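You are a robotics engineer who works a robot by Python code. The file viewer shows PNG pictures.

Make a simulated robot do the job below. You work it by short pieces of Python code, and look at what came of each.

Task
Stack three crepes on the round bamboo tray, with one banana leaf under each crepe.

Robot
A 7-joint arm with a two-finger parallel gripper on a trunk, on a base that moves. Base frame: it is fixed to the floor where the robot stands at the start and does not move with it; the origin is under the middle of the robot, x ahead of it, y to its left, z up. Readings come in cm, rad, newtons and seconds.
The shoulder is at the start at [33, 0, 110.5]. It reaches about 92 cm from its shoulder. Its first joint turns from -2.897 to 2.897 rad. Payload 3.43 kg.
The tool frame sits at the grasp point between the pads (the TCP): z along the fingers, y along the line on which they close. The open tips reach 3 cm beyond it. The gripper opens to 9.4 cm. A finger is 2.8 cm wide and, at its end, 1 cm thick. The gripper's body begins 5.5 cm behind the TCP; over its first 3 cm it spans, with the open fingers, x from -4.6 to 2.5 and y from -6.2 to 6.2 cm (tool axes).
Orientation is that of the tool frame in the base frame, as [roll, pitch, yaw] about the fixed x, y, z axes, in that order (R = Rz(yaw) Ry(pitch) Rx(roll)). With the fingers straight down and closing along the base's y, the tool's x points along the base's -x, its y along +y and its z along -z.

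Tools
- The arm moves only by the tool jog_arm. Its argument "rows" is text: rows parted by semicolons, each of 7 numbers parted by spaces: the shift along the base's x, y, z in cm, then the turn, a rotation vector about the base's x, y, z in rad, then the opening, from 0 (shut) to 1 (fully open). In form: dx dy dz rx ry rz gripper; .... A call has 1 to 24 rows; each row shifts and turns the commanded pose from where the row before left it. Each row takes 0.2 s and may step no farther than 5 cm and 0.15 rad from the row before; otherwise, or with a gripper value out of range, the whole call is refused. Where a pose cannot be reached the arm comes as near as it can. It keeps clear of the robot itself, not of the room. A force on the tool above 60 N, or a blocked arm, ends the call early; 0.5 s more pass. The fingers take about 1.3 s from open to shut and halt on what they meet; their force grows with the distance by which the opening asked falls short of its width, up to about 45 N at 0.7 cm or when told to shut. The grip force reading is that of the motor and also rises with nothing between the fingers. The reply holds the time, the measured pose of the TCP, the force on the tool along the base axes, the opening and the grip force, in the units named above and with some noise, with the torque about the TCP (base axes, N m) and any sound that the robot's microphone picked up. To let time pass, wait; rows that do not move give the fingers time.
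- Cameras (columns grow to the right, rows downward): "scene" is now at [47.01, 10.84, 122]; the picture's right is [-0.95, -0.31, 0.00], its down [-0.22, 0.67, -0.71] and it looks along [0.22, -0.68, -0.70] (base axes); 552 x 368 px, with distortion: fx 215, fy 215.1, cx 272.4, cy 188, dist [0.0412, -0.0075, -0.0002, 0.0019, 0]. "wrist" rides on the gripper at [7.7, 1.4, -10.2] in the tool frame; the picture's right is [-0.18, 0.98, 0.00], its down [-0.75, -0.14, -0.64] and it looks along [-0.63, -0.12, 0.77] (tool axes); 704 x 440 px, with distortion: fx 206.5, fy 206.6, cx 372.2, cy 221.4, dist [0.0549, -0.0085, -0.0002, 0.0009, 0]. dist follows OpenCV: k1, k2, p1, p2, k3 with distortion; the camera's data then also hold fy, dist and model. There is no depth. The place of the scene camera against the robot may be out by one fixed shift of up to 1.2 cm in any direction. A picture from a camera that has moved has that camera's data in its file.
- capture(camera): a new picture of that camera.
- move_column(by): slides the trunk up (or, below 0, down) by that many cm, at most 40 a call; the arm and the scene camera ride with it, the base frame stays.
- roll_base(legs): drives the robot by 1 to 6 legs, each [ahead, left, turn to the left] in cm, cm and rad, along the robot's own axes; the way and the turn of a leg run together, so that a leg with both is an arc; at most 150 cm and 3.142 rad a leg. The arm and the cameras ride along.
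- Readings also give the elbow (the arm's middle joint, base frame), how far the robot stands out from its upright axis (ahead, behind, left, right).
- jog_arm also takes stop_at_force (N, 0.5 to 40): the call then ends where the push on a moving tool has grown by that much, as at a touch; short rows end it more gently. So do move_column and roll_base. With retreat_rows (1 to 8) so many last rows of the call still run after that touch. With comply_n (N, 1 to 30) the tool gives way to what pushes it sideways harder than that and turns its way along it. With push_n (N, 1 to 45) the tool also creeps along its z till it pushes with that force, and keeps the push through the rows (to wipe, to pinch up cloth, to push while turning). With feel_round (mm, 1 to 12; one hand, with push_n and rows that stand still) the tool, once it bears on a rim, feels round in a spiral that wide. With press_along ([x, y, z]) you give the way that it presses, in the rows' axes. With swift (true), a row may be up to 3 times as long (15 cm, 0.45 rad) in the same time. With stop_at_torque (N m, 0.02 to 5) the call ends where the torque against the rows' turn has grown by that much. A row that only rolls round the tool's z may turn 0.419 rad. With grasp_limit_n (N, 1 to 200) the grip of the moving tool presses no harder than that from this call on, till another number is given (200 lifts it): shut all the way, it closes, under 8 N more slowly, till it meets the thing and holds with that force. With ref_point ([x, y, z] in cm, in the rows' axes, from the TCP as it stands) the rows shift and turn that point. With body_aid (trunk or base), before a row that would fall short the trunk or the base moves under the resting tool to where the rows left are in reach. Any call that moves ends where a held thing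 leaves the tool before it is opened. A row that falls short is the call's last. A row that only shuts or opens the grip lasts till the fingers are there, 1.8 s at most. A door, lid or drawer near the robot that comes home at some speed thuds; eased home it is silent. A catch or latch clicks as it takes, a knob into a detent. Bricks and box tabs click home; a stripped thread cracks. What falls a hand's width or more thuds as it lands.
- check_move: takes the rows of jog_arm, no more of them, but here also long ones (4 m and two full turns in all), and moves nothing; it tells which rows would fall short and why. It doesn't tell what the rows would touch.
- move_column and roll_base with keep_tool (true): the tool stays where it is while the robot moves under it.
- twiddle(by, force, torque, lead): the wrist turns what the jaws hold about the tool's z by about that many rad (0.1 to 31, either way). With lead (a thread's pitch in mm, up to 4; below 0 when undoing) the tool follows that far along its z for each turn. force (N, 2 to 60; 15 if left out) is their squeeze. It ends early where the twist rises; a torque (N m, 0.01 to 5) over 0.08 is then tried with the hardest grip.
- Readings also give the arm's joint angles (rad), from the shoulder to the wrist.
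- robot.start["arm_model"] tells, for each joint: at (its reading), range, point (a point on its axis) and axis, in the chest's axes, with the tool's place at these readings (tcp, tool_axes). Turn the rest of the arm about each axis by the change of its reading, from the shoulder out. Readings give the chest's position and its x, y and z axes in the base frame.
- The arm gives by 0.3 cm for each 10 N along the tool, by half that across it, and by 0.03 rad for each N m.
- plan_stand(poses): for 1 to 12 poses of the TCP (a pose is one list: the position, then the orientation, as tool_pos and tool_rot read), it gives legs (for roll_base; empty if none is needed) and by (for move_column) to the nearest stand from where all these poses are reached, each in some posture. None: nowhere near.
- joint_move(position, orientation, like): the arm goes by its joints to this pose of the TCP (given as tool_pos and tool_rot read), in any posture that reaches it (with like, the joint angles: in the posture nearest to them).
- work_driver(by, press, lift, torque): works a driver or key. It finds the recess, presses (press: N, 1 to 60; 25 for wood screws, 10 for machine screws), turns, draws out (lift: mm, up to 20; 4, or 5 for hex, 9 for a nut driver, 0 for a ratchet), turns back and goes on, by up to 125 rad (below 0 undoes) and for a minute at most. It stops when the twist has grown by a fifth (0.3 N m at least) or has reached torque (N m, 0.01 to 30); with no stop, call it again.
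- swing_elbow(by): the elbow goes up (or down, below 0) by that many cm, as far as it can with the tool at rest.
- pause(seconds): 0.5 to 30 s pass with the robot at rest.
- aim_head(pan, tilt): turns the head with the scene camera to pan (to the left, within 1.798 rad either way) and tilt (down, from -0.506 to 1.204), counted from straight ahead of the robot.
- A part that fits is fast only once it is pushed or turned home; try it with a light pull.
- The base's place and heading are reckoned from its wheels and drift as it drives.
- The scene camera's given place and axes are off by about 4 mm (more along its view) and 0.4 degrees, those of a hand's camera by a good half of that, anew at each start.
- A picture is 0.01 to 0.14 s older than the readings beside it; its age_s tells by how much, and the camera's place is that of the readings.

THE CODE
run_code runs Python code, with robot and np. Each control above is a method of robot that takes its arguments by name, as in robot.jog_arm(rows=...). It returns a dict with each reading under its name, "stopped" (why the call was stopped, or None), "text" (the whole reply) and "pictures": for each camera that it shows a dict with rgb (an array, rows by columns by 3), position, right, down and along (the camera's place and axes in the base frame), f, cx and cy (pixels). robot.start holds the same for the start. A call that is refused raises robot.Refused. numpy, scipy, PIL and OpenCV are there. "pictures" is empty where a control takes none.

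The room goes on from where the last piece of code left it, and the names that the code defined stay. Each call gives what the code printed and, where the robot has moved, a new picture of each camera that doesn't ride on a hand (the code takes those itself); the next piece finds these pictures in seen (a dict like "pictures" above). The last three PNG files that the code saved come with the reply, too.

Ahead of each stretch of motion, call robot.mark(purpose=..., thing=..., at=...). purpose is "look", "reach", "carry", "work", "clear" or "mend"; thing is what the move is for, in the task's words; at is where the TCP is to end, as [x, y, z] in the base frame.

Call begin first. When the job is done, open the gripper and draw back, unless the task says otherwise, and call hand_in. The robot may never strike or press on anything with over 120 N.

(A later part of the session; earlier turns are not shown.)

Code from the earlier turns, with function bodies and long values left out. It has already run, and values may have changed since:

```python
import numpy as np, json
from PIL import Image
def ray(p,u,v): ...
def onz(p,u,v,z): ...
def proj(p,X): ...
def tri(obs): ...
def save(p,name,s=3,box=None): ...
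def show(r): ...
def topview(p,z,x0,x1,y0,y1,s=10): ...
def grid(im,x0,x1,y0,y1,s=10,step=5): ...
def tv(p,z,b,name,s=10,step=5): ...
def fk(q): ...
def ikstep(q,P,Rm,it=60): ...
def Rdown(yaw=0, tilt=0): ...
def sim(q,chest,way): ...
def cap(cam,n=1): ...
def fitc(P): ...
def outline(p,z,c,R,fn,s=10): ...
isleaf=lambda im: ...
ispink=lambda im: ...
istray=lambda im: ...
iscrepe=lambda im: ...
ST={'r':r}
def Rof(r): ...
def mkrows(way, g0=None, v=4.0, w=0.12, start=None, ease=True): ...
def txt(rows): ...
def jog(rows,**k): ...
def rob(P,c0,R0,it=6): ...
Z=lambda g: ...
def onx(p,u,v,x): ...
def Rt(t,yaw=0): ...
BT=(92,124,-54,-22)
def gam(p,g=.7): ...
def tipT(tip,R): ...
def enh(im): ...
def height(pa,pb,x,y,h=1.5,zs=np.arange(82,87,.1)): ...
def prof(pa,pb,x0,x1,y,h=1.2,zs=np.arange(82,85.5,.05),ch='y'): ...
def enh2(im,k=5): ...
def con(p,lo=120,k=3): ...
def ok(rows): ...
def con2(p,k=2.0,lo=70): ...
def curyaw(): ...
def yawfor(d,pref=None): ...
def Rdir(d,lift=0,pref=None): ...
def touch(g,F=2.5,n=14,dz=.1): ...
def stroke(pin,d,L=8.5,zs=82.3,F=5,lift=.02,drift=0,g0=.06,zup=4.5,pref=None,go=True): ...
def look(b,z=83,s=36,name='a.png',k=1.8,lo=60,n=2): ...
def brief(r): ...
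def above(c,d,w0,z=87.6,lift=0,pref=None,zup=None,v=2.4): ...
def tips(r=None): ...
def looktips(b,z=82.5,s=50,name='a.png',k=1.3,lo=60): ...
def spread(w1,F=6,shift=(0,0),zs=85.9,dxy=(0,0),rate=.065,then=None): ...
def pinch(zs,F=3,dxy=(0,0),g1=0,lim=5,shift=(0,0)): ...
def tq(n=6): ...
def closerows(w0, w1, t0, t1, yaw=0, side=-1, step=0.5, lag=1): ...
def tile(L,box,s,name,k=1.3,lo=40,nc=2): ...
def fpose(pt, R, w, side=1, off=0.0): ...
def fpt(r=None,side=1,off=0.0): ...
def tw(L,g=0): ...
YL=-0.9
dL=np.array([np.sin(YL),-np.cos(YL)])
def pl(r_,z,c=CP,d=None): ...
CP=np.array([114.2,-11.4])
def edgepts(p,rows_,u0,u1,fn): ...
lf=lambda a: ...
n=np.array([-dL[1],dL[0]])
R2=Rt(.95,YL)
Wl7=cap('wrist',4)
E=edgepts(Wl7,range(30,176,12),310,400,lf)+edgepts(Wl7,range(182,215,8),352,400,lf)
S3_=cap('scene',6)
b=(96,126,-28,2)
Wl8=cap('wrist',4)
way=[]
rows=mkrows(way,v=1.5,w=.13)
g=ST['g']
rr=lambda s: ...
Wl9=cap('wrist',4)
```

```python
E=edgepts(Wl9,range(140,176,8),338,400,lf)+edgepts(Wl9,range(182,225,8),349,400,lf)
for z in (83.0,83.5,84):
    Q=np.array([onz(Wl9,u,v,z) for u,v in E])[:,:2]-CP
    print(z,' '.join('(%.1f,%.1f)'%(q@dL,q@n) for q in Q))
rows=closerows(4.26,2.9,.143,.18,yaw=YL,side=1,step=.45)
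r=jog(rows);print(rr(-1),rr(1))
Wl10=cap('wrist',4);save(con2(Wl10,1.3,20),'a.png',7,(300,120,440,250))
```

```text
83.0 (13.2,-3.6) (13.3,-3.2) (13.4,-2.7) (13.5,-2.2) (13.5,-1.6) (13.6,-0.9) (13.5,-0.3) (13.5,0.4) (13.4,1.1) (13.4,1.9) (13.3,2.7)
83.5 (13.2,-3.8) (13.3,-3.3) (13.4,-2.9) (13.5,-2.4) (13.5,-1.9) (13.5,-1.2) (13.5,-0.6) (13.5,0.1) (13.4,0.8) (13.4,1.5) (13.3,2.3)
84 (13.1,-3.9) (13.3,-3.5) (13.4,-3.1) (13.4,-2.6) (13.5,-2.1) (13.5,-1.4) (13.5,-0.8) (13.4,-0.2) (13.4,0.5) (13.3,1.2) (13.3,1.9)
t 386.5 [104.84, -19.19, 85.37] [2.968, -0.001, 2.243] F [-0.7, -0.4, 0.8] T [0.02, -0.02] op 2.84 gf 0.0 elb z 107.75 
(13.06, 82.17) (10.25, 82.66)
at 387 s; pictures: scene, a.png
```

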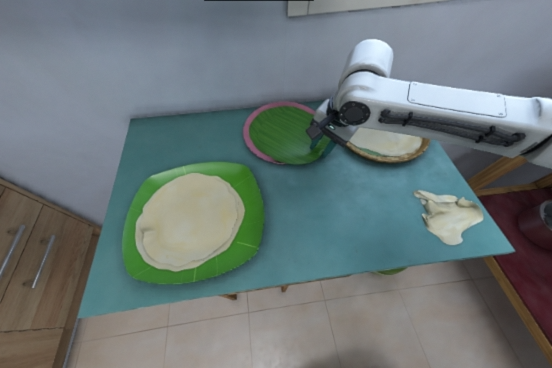

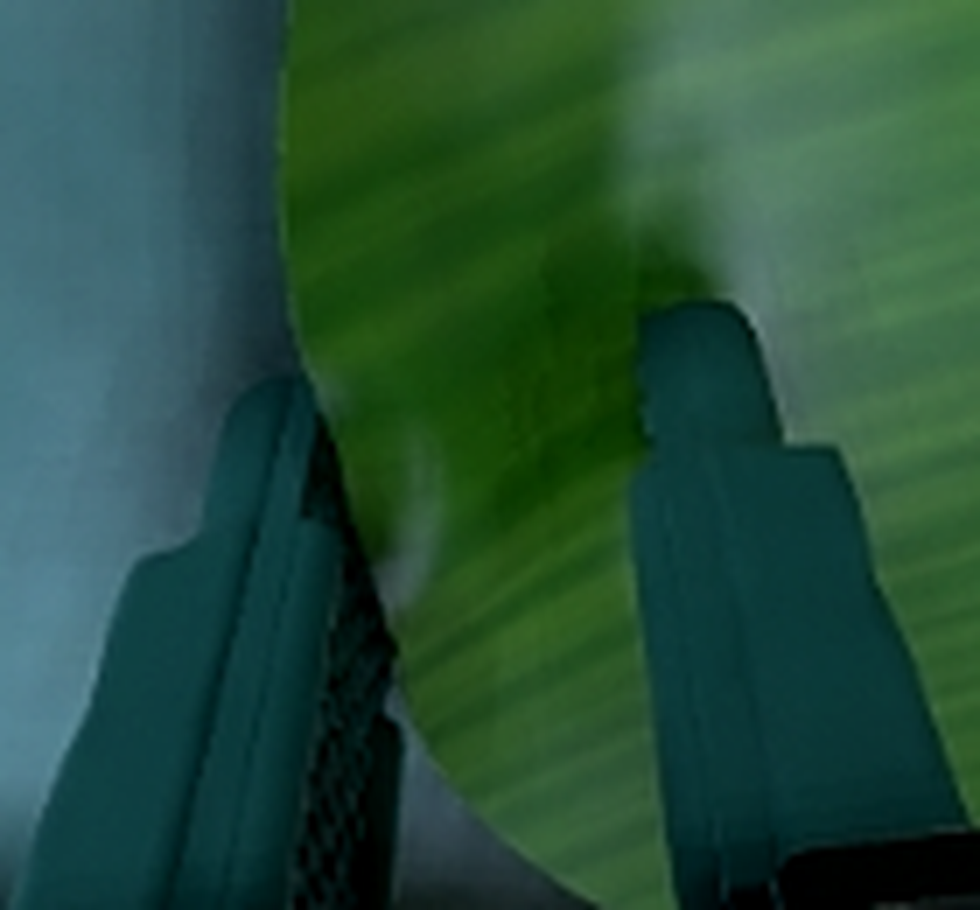

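```python
def qpose(r_,z,t,w_,h=1.0,yaw=None):
    R_=Rt(t,YL if yaw is None else yaw);return (pl(r_,z)-R_@np.array([0,-w_/2,3-h]),R_,w_/9.4)
wv=2.9
rows=mkrows([qpose(13.15,83.4,.32,wv),qpose(13.1,83.6,.6,wv),qpose(13.0,84.0,.85,wv),qpose(12.95,84.4,1.0,wv)],v=1.5,w=.1)
if ok(rows): jog(rows);print(rr(-1),rr(1))
Wl11=cap('wrist',4);save(con2(Wl11,1.3,20),'a.png',7,(300,120,440,250))
```

```text
t 389.0 [103.31, -20.31, 86.88] [2.143, 0.0, 2.239] F [0.5, -0.1, -0.2] T [-0.03, -0.01] op 2.84 gf 0.0 elb z 96.11 
(12.31, 84.06) (10.78, 86.45)
at 389 s; pictures: scene, a.png
```

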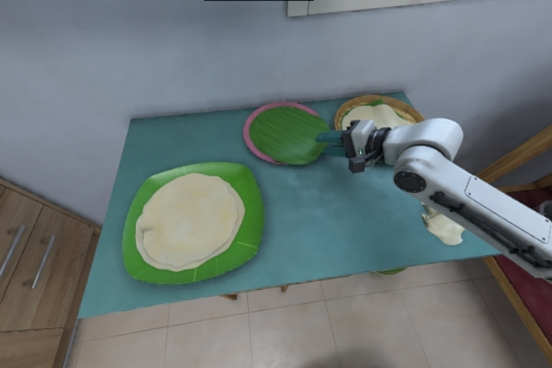

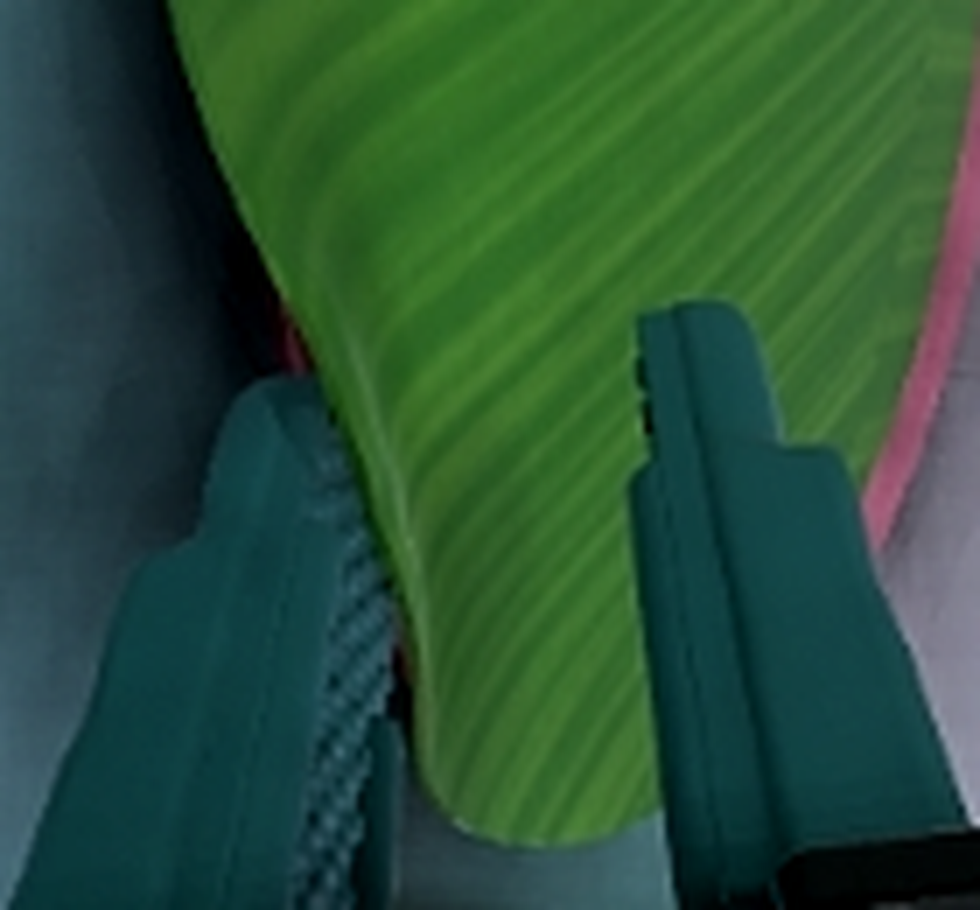

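```python
robot.mark(purpose='reach',thing='edge of the second banana leaf',at=list(fpose(pl(12.1,84.3),Rt(1.0,YL),.2,-1).round(1)))
R=Rt(1.0,YL)
rows=mkrows([(fpose(pl(12.2,84.1),R,2.0,-1),R,2/9.4),(fpose(pl(12.2,84.0),R,.9,-1),R,.9/9.4)],v=.5,ease=False)
if ok(rows):
    jog(rows);r=jog([Z(0)],grasp_limit_n=6);print(rr(-1))
Wl12=cap('wrist',4);save(con2(Wl12,1.3,20),'a.png',7,(300,120,440,250))
S2_=cap('scene',4);save(con2(S2_,1.5,30),'b.png',8,(235,90,375,205))
```

```text
t 389.8 [103.06, -20.74, 85.94] [2.132, -0.006, 2.242] F [0.0, 0.6, 0.9] T [0.0, 0.01] op 0.91 gf 0.1 elb z 95.59 
t 391.2 [102.8, -20.7, 85.92] [2.141, 0.0, 2.24] F [0.1, 0.6, -0.6] T [-0.01, -0.01] op 0.19 gf 4.8 elb z 95.59 
   > mean force: [0.08, -0.14, -0.02]
(12.24, 84.22)
at 391 s; pictures: scene, a.png, b.png
```

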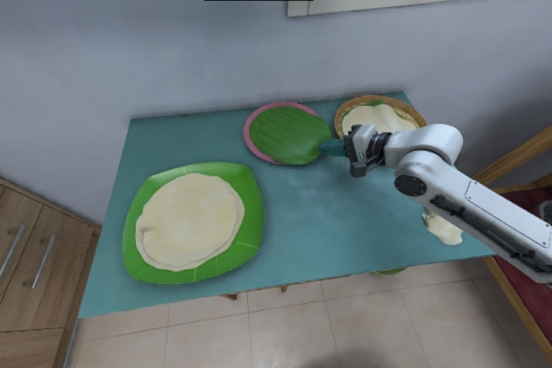

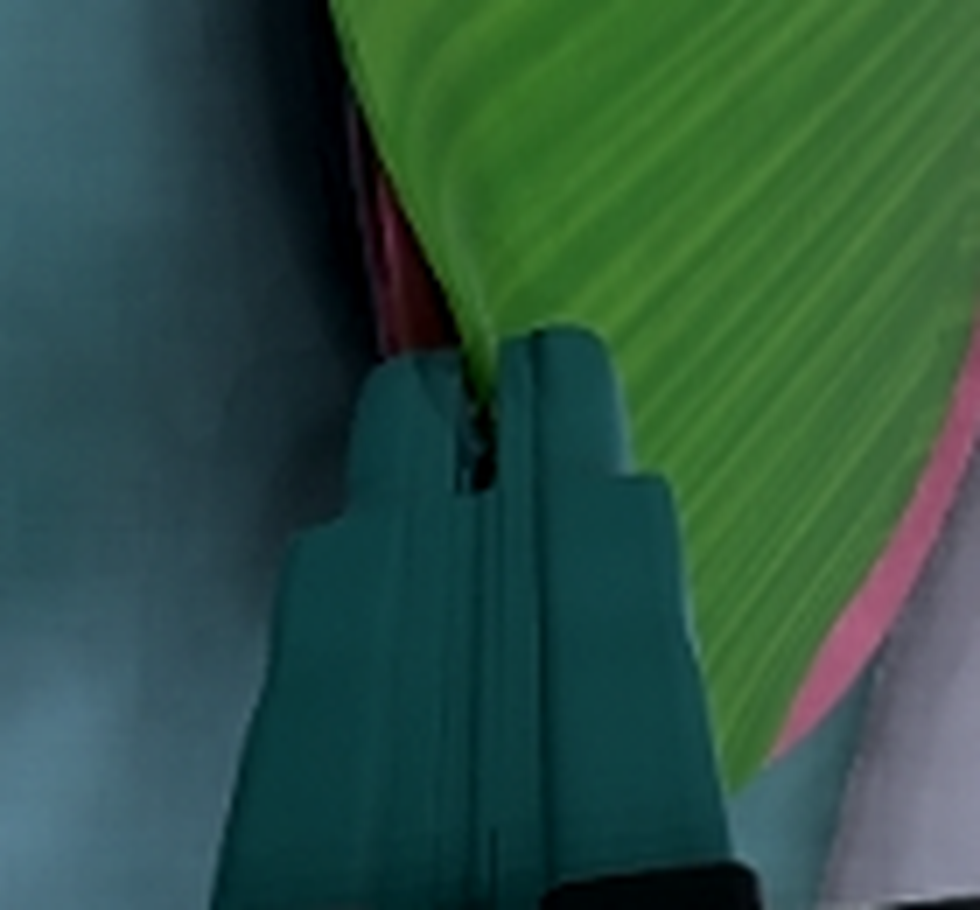

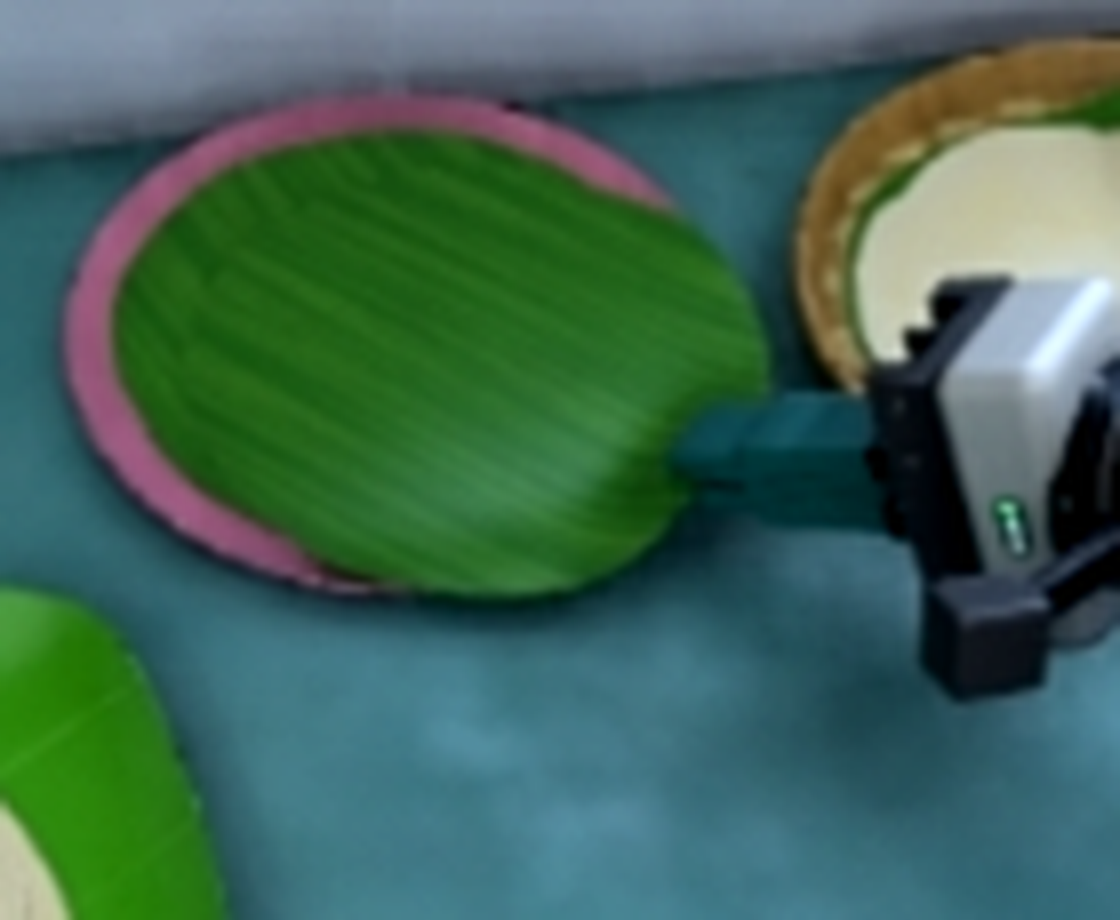

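```python
robot.mark(purpose='carry',thing='second banana leaf to the tray',at=[106,-48,87])
PL=[((103.6,-21.3,87.3),.9,-.75),((104.2,-28,90.3),.7,-.35),((105.8,-36,90.8),.55,-.15),((106.8,-43,88.5),.45,-.1)]
rows=mkrows(tw(PL),v=2)
if ok(rows): r=jog(rows);print(r['elbow'])
Wl13=look((92,124,-52,-20),83.3,32,k=1.3,lo=30);save(con2(Wl13,1.3,30),'b.png',2,(104,0,704,330))
S=cap('scene',3);save(con2(S,1.5,30),'c.png',5,(235,60,455,200))
```

```text
t 394.8 [106.69, -44.2, 91.25] [2.684, -0.004, 3.039] F [1.1, -0.5, -0.4] T [0.02, 0.03] op 0.19 gf 5.2 elb z 114.79 
[72.41, -46.67, 114.79]
at 395 s; pictures: scene, a.png, b.png, c.png
```

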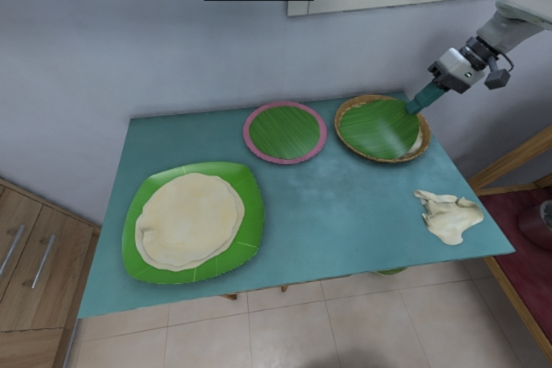

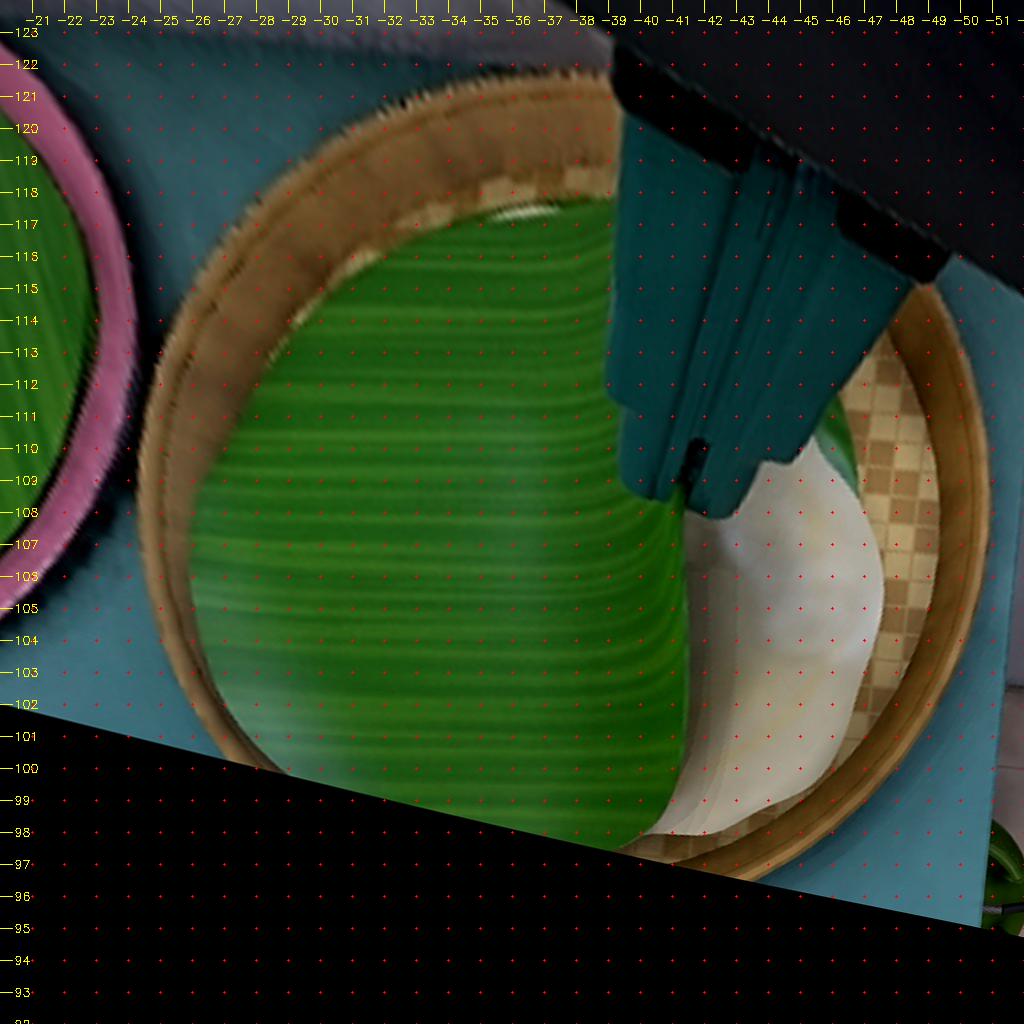

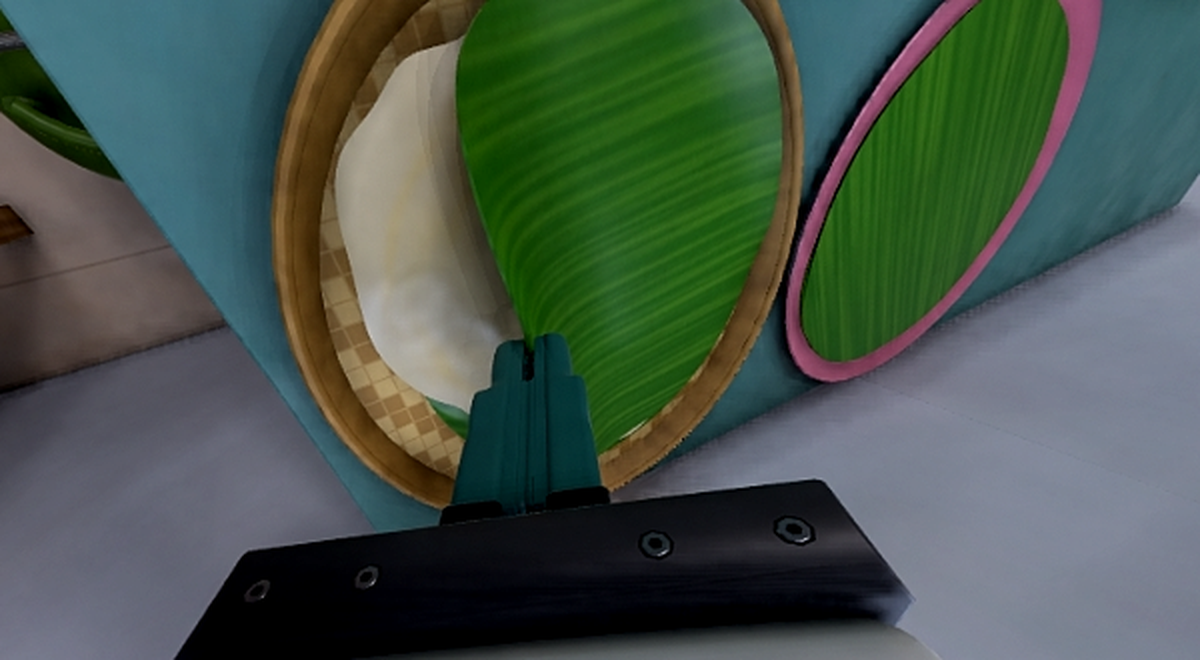

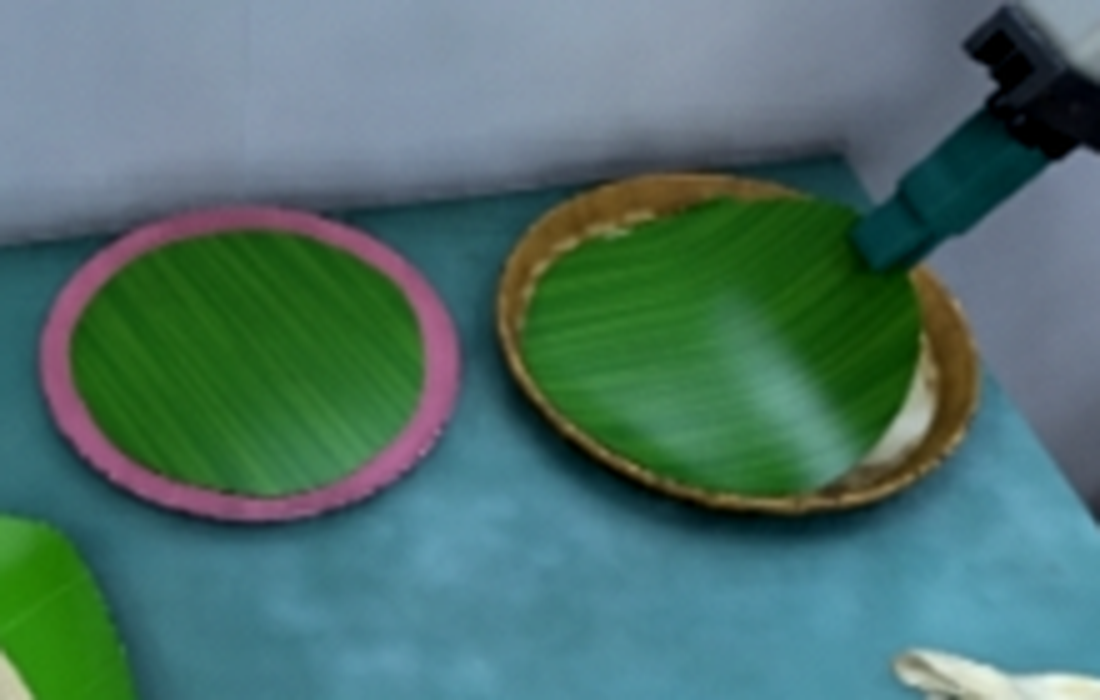

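```python
rows=mkrows(tw([((107.5,-45.8,86.2),.42,-.02),((108.0,-47.2,84.2),.4,0)]),v=1.4)
if ok(rows): jog(rows)
robot.mark(purpose='clear',thing='second banana leaf',at=[108,-40,93])
jog([Z(.11)],grasp_limit_n=200)
rows=mkrows(tw([((108,-48.3,85.0),.35,0),((108,-48.3,87.3),.25,0),((107,-41,90.5),0,0)],g=.11),v=2)
if ok(rows): jog(rows)
Wl14=look(BT,83.2,32,k=1.3,lo=30)
S=cap('scene',3);save(con2(S,1.5,30),'c.png',5,(235,60,455,200))
```

```text
t 396.6 [108.16, -48.27, 86.81] [2.743, 0.001, -3.139] F [-0.2, 0.0, -0.3] T [0.03, -0.01] op 0.19 gf 5.5 elb z 112.92 
t 397.6 [108.16, -48.3, 86.79] [2.743, 0.001, -3.139] F [-0.7, 0.0, 0.4] T [0.0, -0.01] op 0.99 gf 0.0 elb z 112.92 
   > mean force: [-0.11, 0.34, -0.3]
t 400.0 [106.84, -41.27, 93.35] [-3.138, -0.002, -3.142] F [0.2, -0.3, 0.5] T [-0.03, -0.01] op 0.99 gf 0.0 elb z 119.9
at 400 s; pictures: scene, a.png, c.png
```

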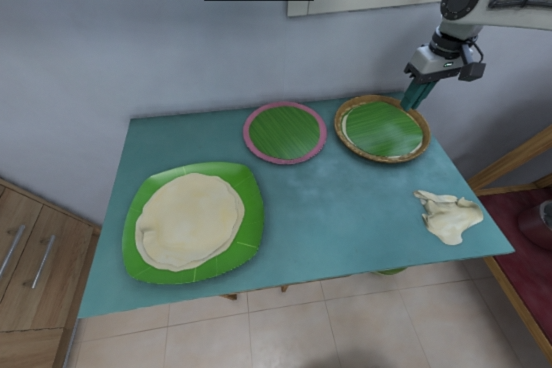

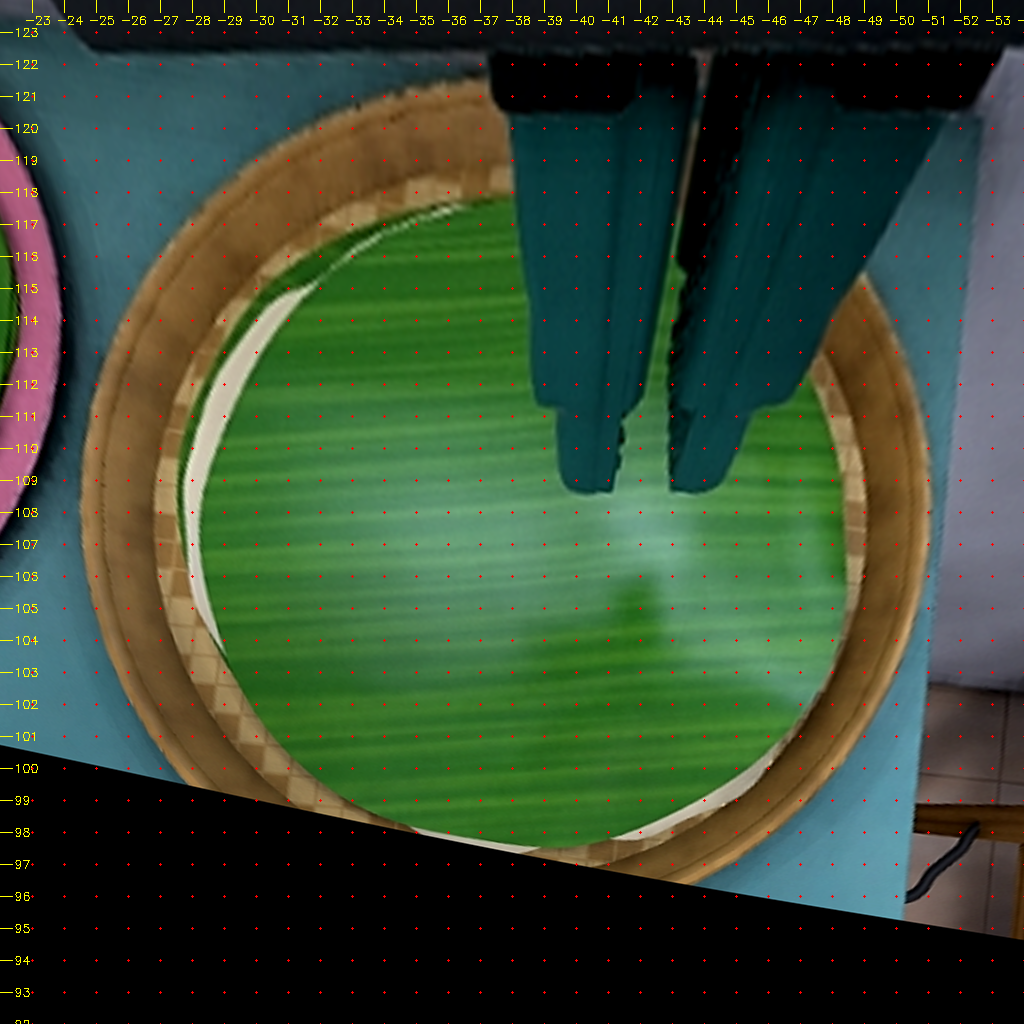

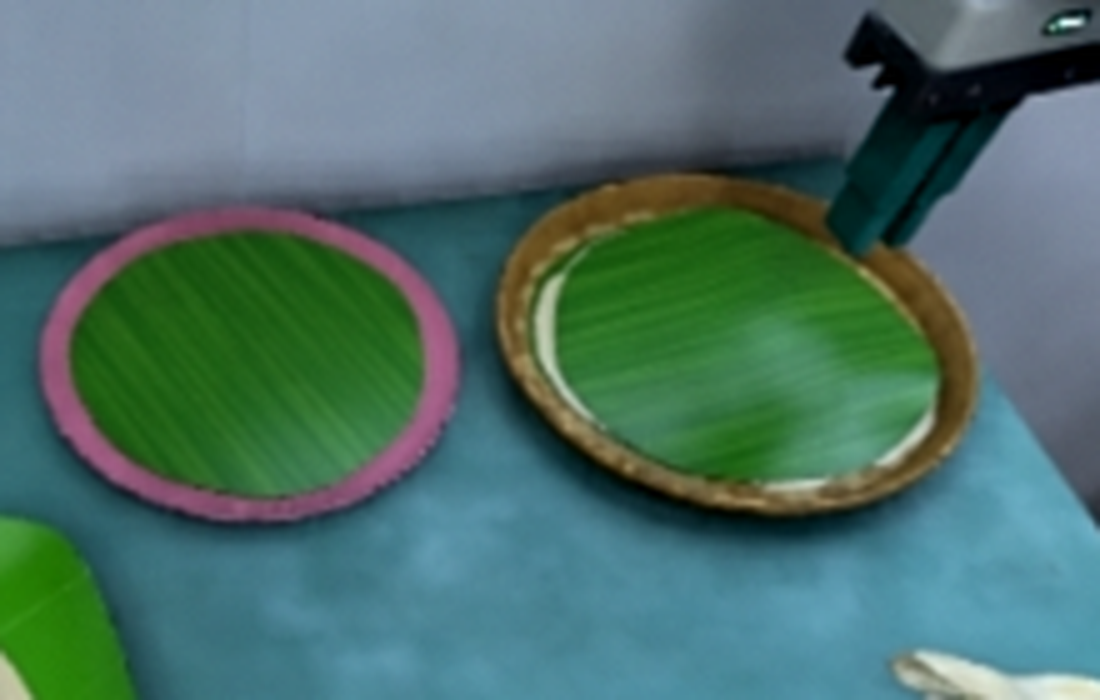

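```python
robot.mark(purpose='reach',thing='second crepe',at=[94,7,87.2])
w=7.5;g=w/9.4;R=Rt(-.24)
rows=mkrows([((101,-18,94),Rt(-.1),.5),(fpose((94.5,10.3,88),R,w),R,g)],v=4.5)
if ok(rows): r=jog(rows);print(r['elbow'])
Wr0=cap('wrist',5)
b=(82,108,-4,28)
Image.fromarray(grid(topview(con2(Wr0,1.9,85),83.0,*b,34),*b,34,1)).save('a.png')
save(con2(Wr0,1.8,80),'b.png',4,(300,0,600,270))
```

```text
t 403.4 [94.65, 7.52, 92.19] [-2.908, -0.002, -3.14] F [0.9, 0.2, 0.2] T [0.01, 0.01] op 7.79 gf 0.1 elb z 119.94 
[90.39, -21.01, 119.94]
at 403 s; pictures: scene, a.png, b.png
```

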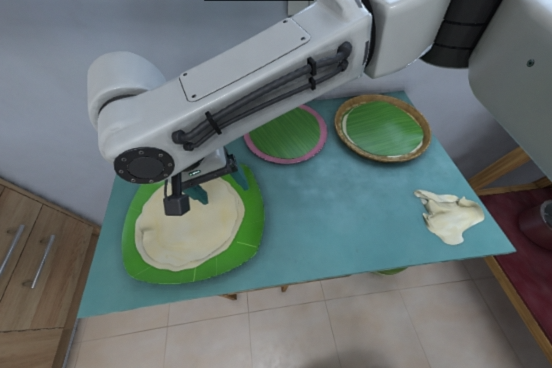

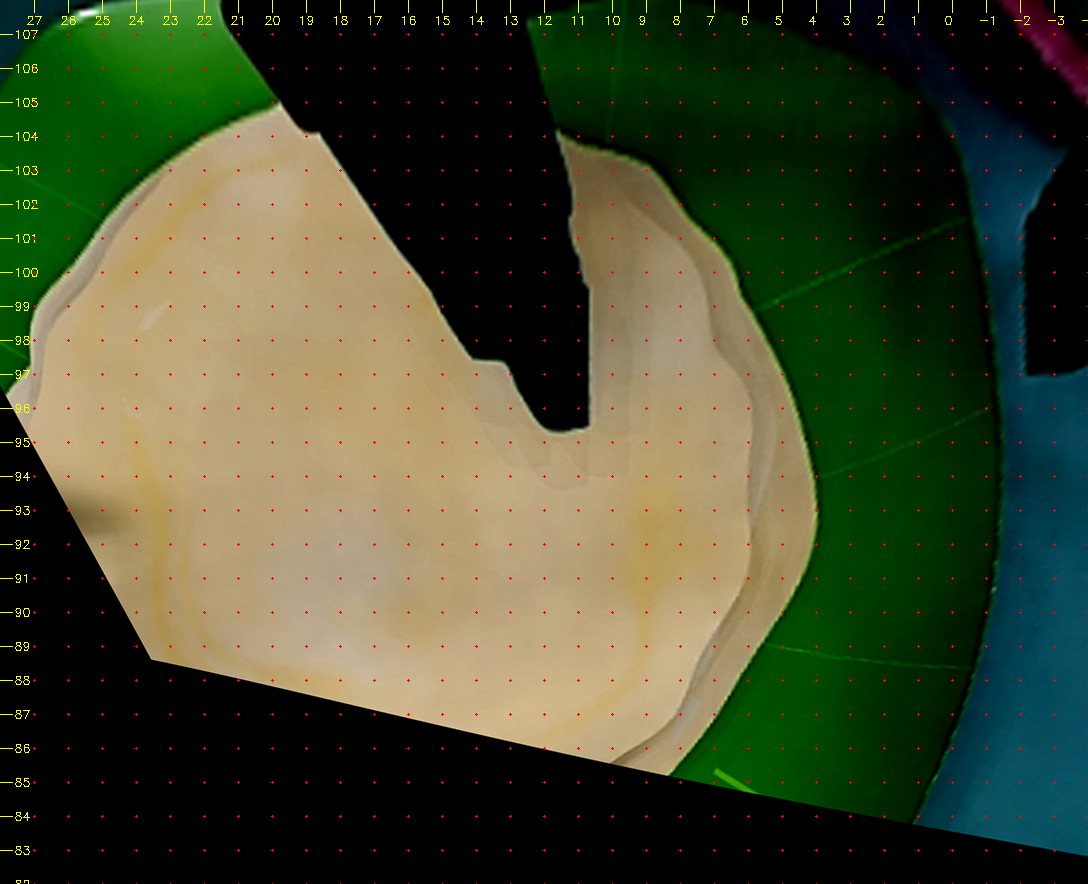

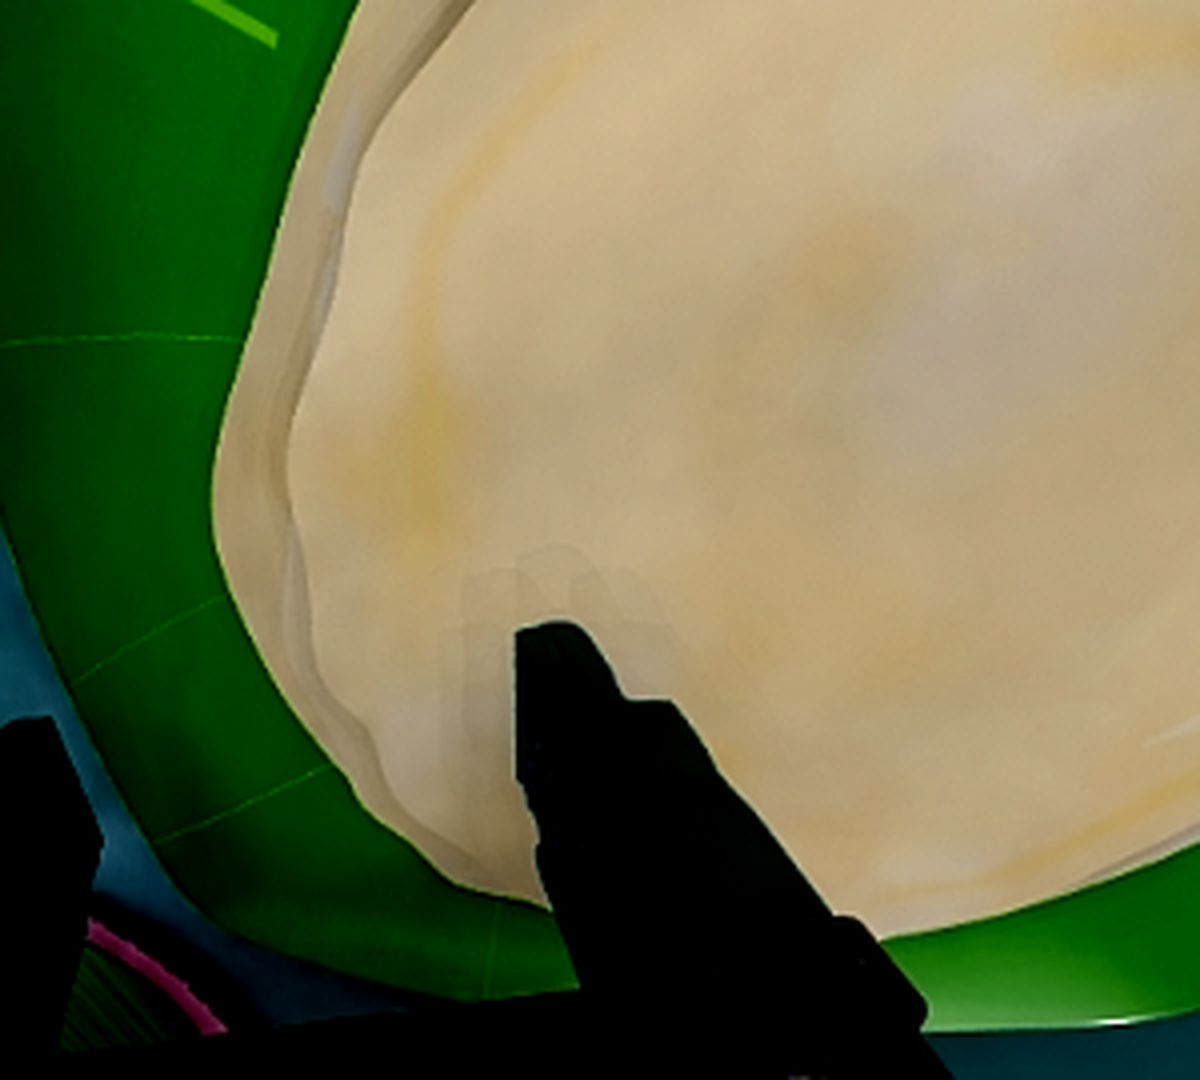

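```python
X=93.8
jog(mkrows([(fpose((X,9.0,83.75),R,w),R,g)],v=2))
touch(g,F=1.5);print(fpt())
robot.mark(purpose='work',thing='slide the second crepe to the plate rim',at=[93.8,-3,88.7])
rows=[Z(g)]*3+[np.r_[0,-.25,0.0,0,0,0,g]]*12
r=jog(rows,push_n=1.9);print(fpt())
Wr1=cap('wrist',3)
b=(84,102,-4,26)
A=grid(topview(con2(Wr0,1.8,80),83.1,*b,34),*b,34,1);B=grid(topview(con2(Wr1,1.8,80),83.1,*b,34),*b,34,1)
Image.fromarray(np.vstack([A,B])).save('a.png')
S=cap('scene',4);save(con2(S,1.6,50),'b.png',7,(115,155,275,295))
```

```text
t 404.6 [93.66, 6.02, 87.36] [-2.895, 0.003, -3.139] F [-0.4, 0.0, -0.4] T [-0.02, 0.02] op 7.51 gf 0.1 elb z 117.37 
t 406.4 [93.65, 6.01, 86.93] [-2.896, 0.003, -3.139] F [-0.2, 0.9, 1.6] T [0.08, -0.03] op 7.51 gf 0.4 elb z 117.18 STOP stopped in row 7: the force on the tool changed by
[93.65  8.92 83.11]
t 409.8 [93.78, 3.07, 87.03] [-2.896, 0.003, -3.139] F [0.0, 1.1, 1.3] T [0.08, 0.01] op 7.51 gf 0.2 elb z 117.27 
[93.78  5.98 83.21]
at 410 s; pictures: scene, a.png, b.png
```

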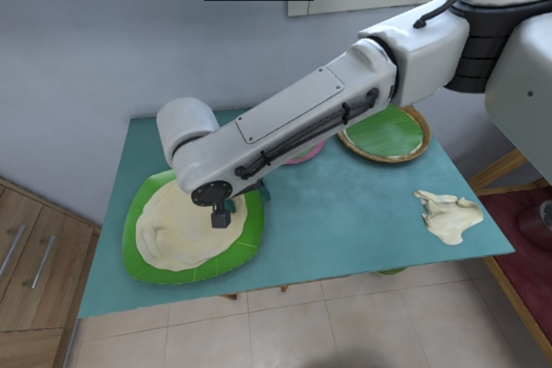

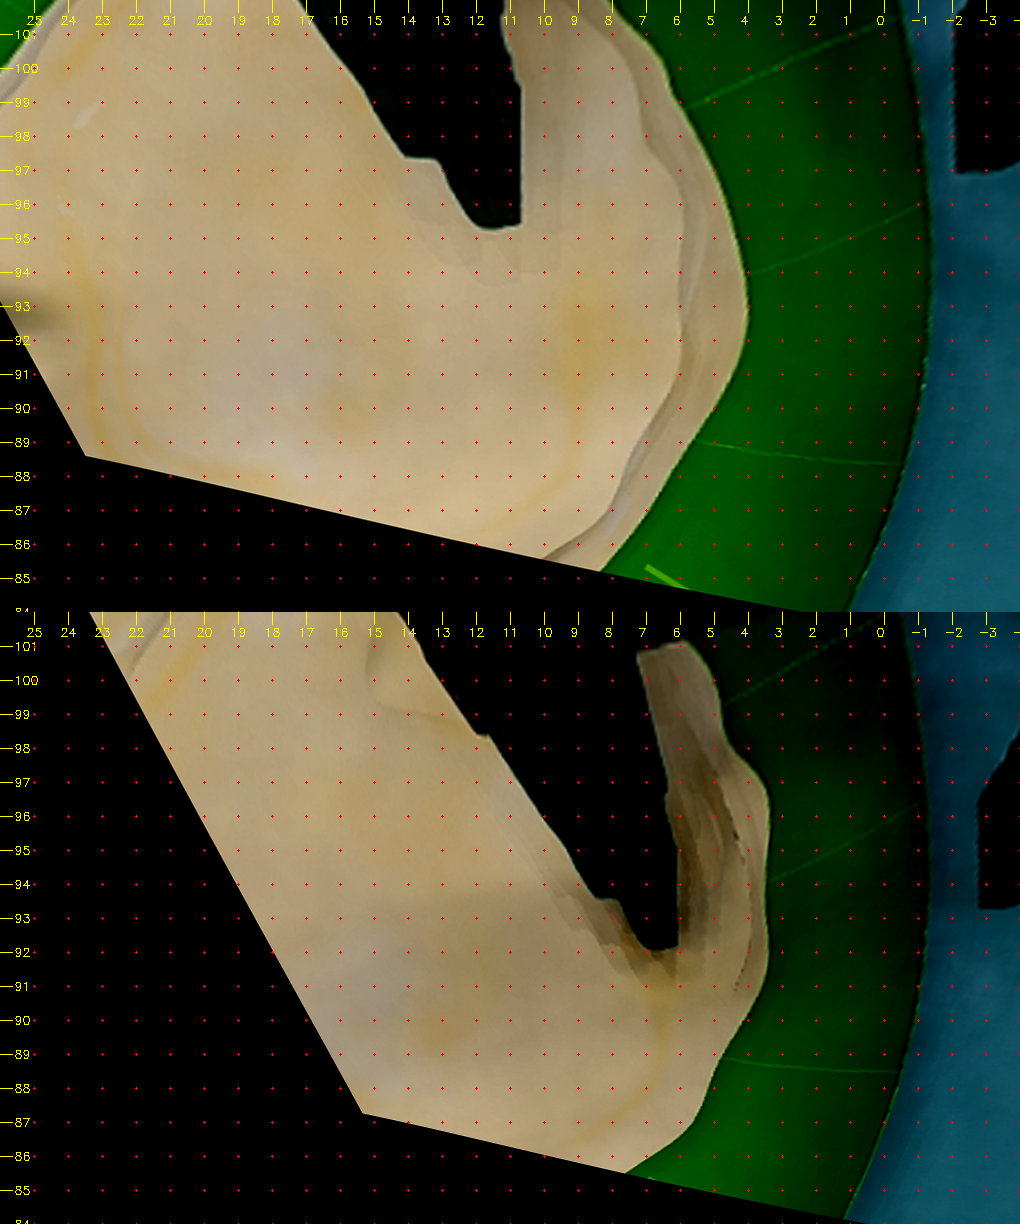

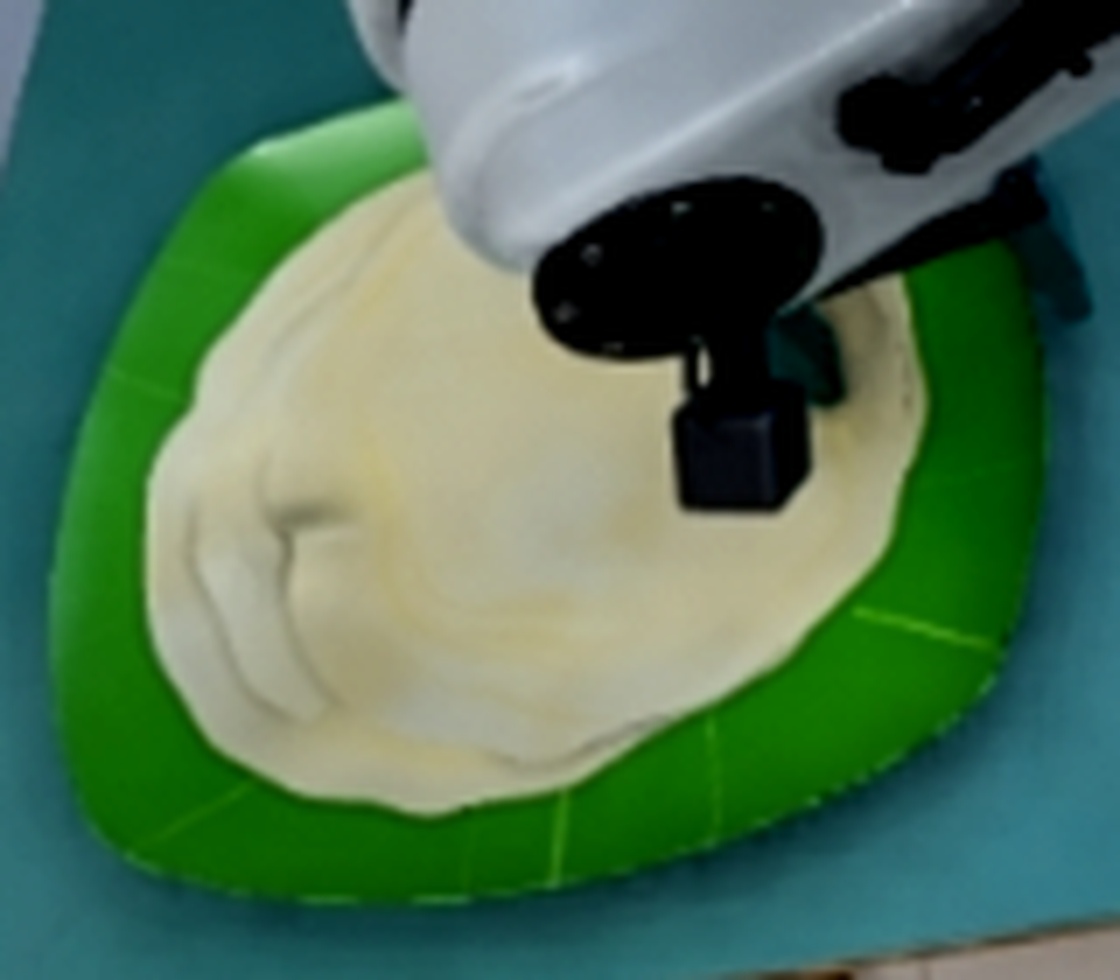

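```python
DZ=np.array([(0,84.83),(.3,84.75),(1.8,84.18),(2.4,83.97),(3.1,83.68),(4.5,83.38),(5.4,83.27),(6.2,83.21),(9.2,83.11)])
def sliderows(y0,y1,rim,g,step=.24):
    n=int(np.ceil((y0-y1)/step));ys=np.linspace(y0,y1,n+1);zs=np.interp(ys-rim,DZ[:,0],DZ[:,1])
    return [np.r_[0,ys[i+1]-ys[i],zs[i+1]-zs[i],0,0,0,g] for i in range(n)]
r=jog(sliderows(5.98,.4,-.25,g),push_n=1.7);print(fpt())
Wr2=cap('wrist',3)
b=(84,102,-8,18)
Image.fromarray(grid(topview(con2(Wr2,1.5,50),84.6,*b,40),*b,40,1)).save('a.png')
S_=S;S=cap('scene',4);tile([S_,S],(115,155,285,295),4,'b.png',1.6,50)
```

```text
t 415.1 [93.79, -2.6, 88.05] [-2.899, 0.002, -3.14] F [-0.1, 1.4, 1.2] T [0.09, 0.0] op 7.52 gf 0.5 elb z 118.3 
[93.79  0.33 84.23]
at 415 s; pictures: scene, a.png, b.png
```

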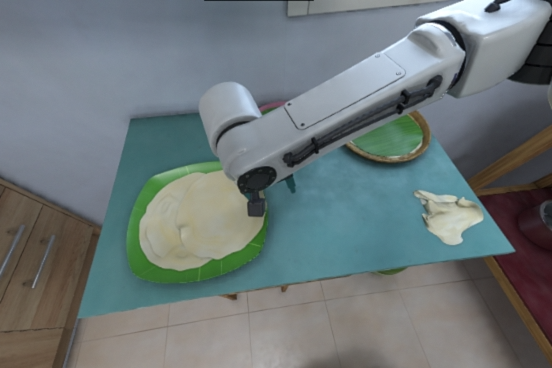

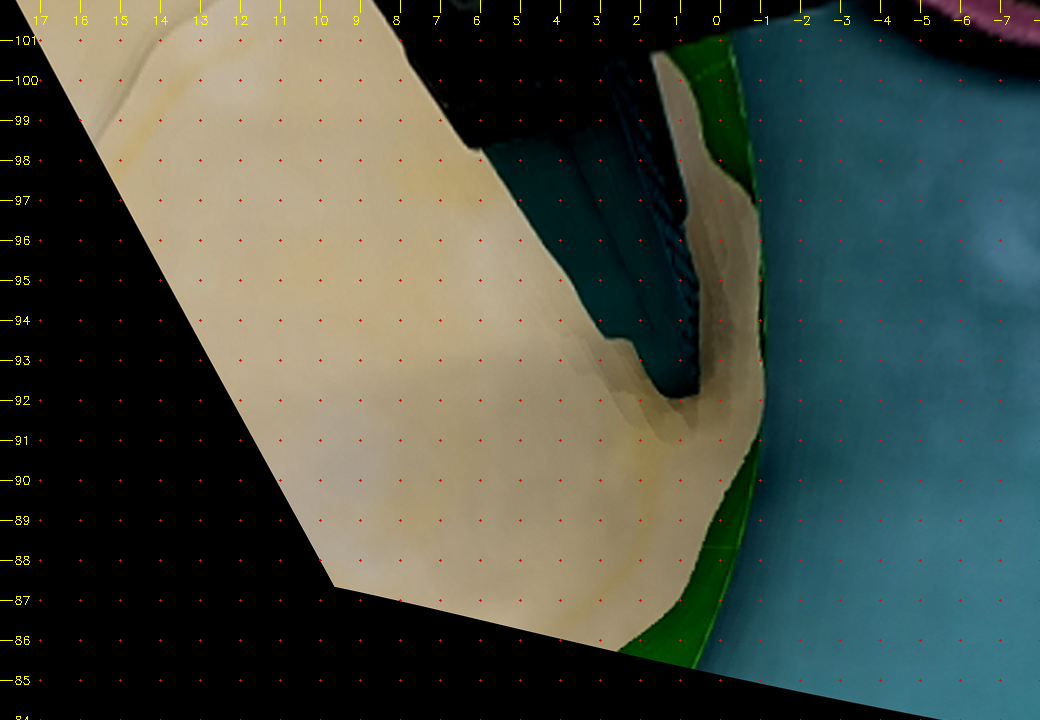

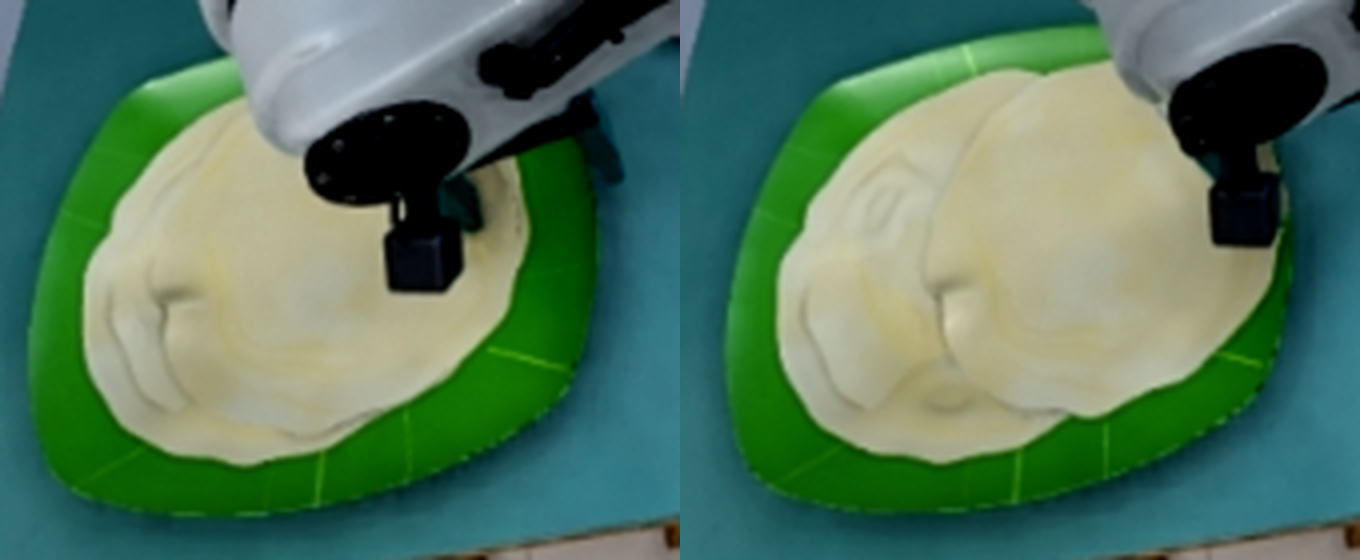

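```python
p=np.array(ST['r']['tool_pos'])
jog(mkrows([(p+[0,.3,.6],None,None),(p+[0,1.5,-.1],None,None)],v=1.0))
touch(g,F=1.2);print(fpt())
y0=fpt()[1]
r=jog([Z(g)]*2+sliderows(y0,-1.2,-1.2,g,.22),push_n=1.7);print(fpt())
Wr3=cap('wrist',3)
Image.fromarray(grid(topview(con2(Wr3,1.5,50),84.8,*b,40),*b,40,1)).save('a.png')
S_=S;S=cap('scene',4);tile([S_,S],(115,155,285,295),4,'b.png',1.6,50)
```

```text
t 416.6 [93.71, -1.19, 87.88] [-2.895, 0.001, -3.14] F [0.4, 0.8, 0.1] T [-0.01, 0.01] op 7.51 gf 0.1 elb z 118.07 
t 418.7 [93.61, -1.02, 87.4] [-2.897, 0.003, -3.14] F [-0.4, 0.2, 1.3] T [0.07, -0.01] op 7.51 gf 0.0 elb z 117.65 STOP stopped in row 8: the force on the tool changed by
[93.62  1.9  83.58]
t 422.4 [93.57, -4.24, 88.46] [-2.899, 0.004, -3.14] F [-0.6, 1.4, 2.1] T [0.1, 0.0] op 7.52 gf 0.4 elb z 118.25 
[93.58 -1.31 84.64]
at 423 s; pictures: scene, a.png, b.png
```

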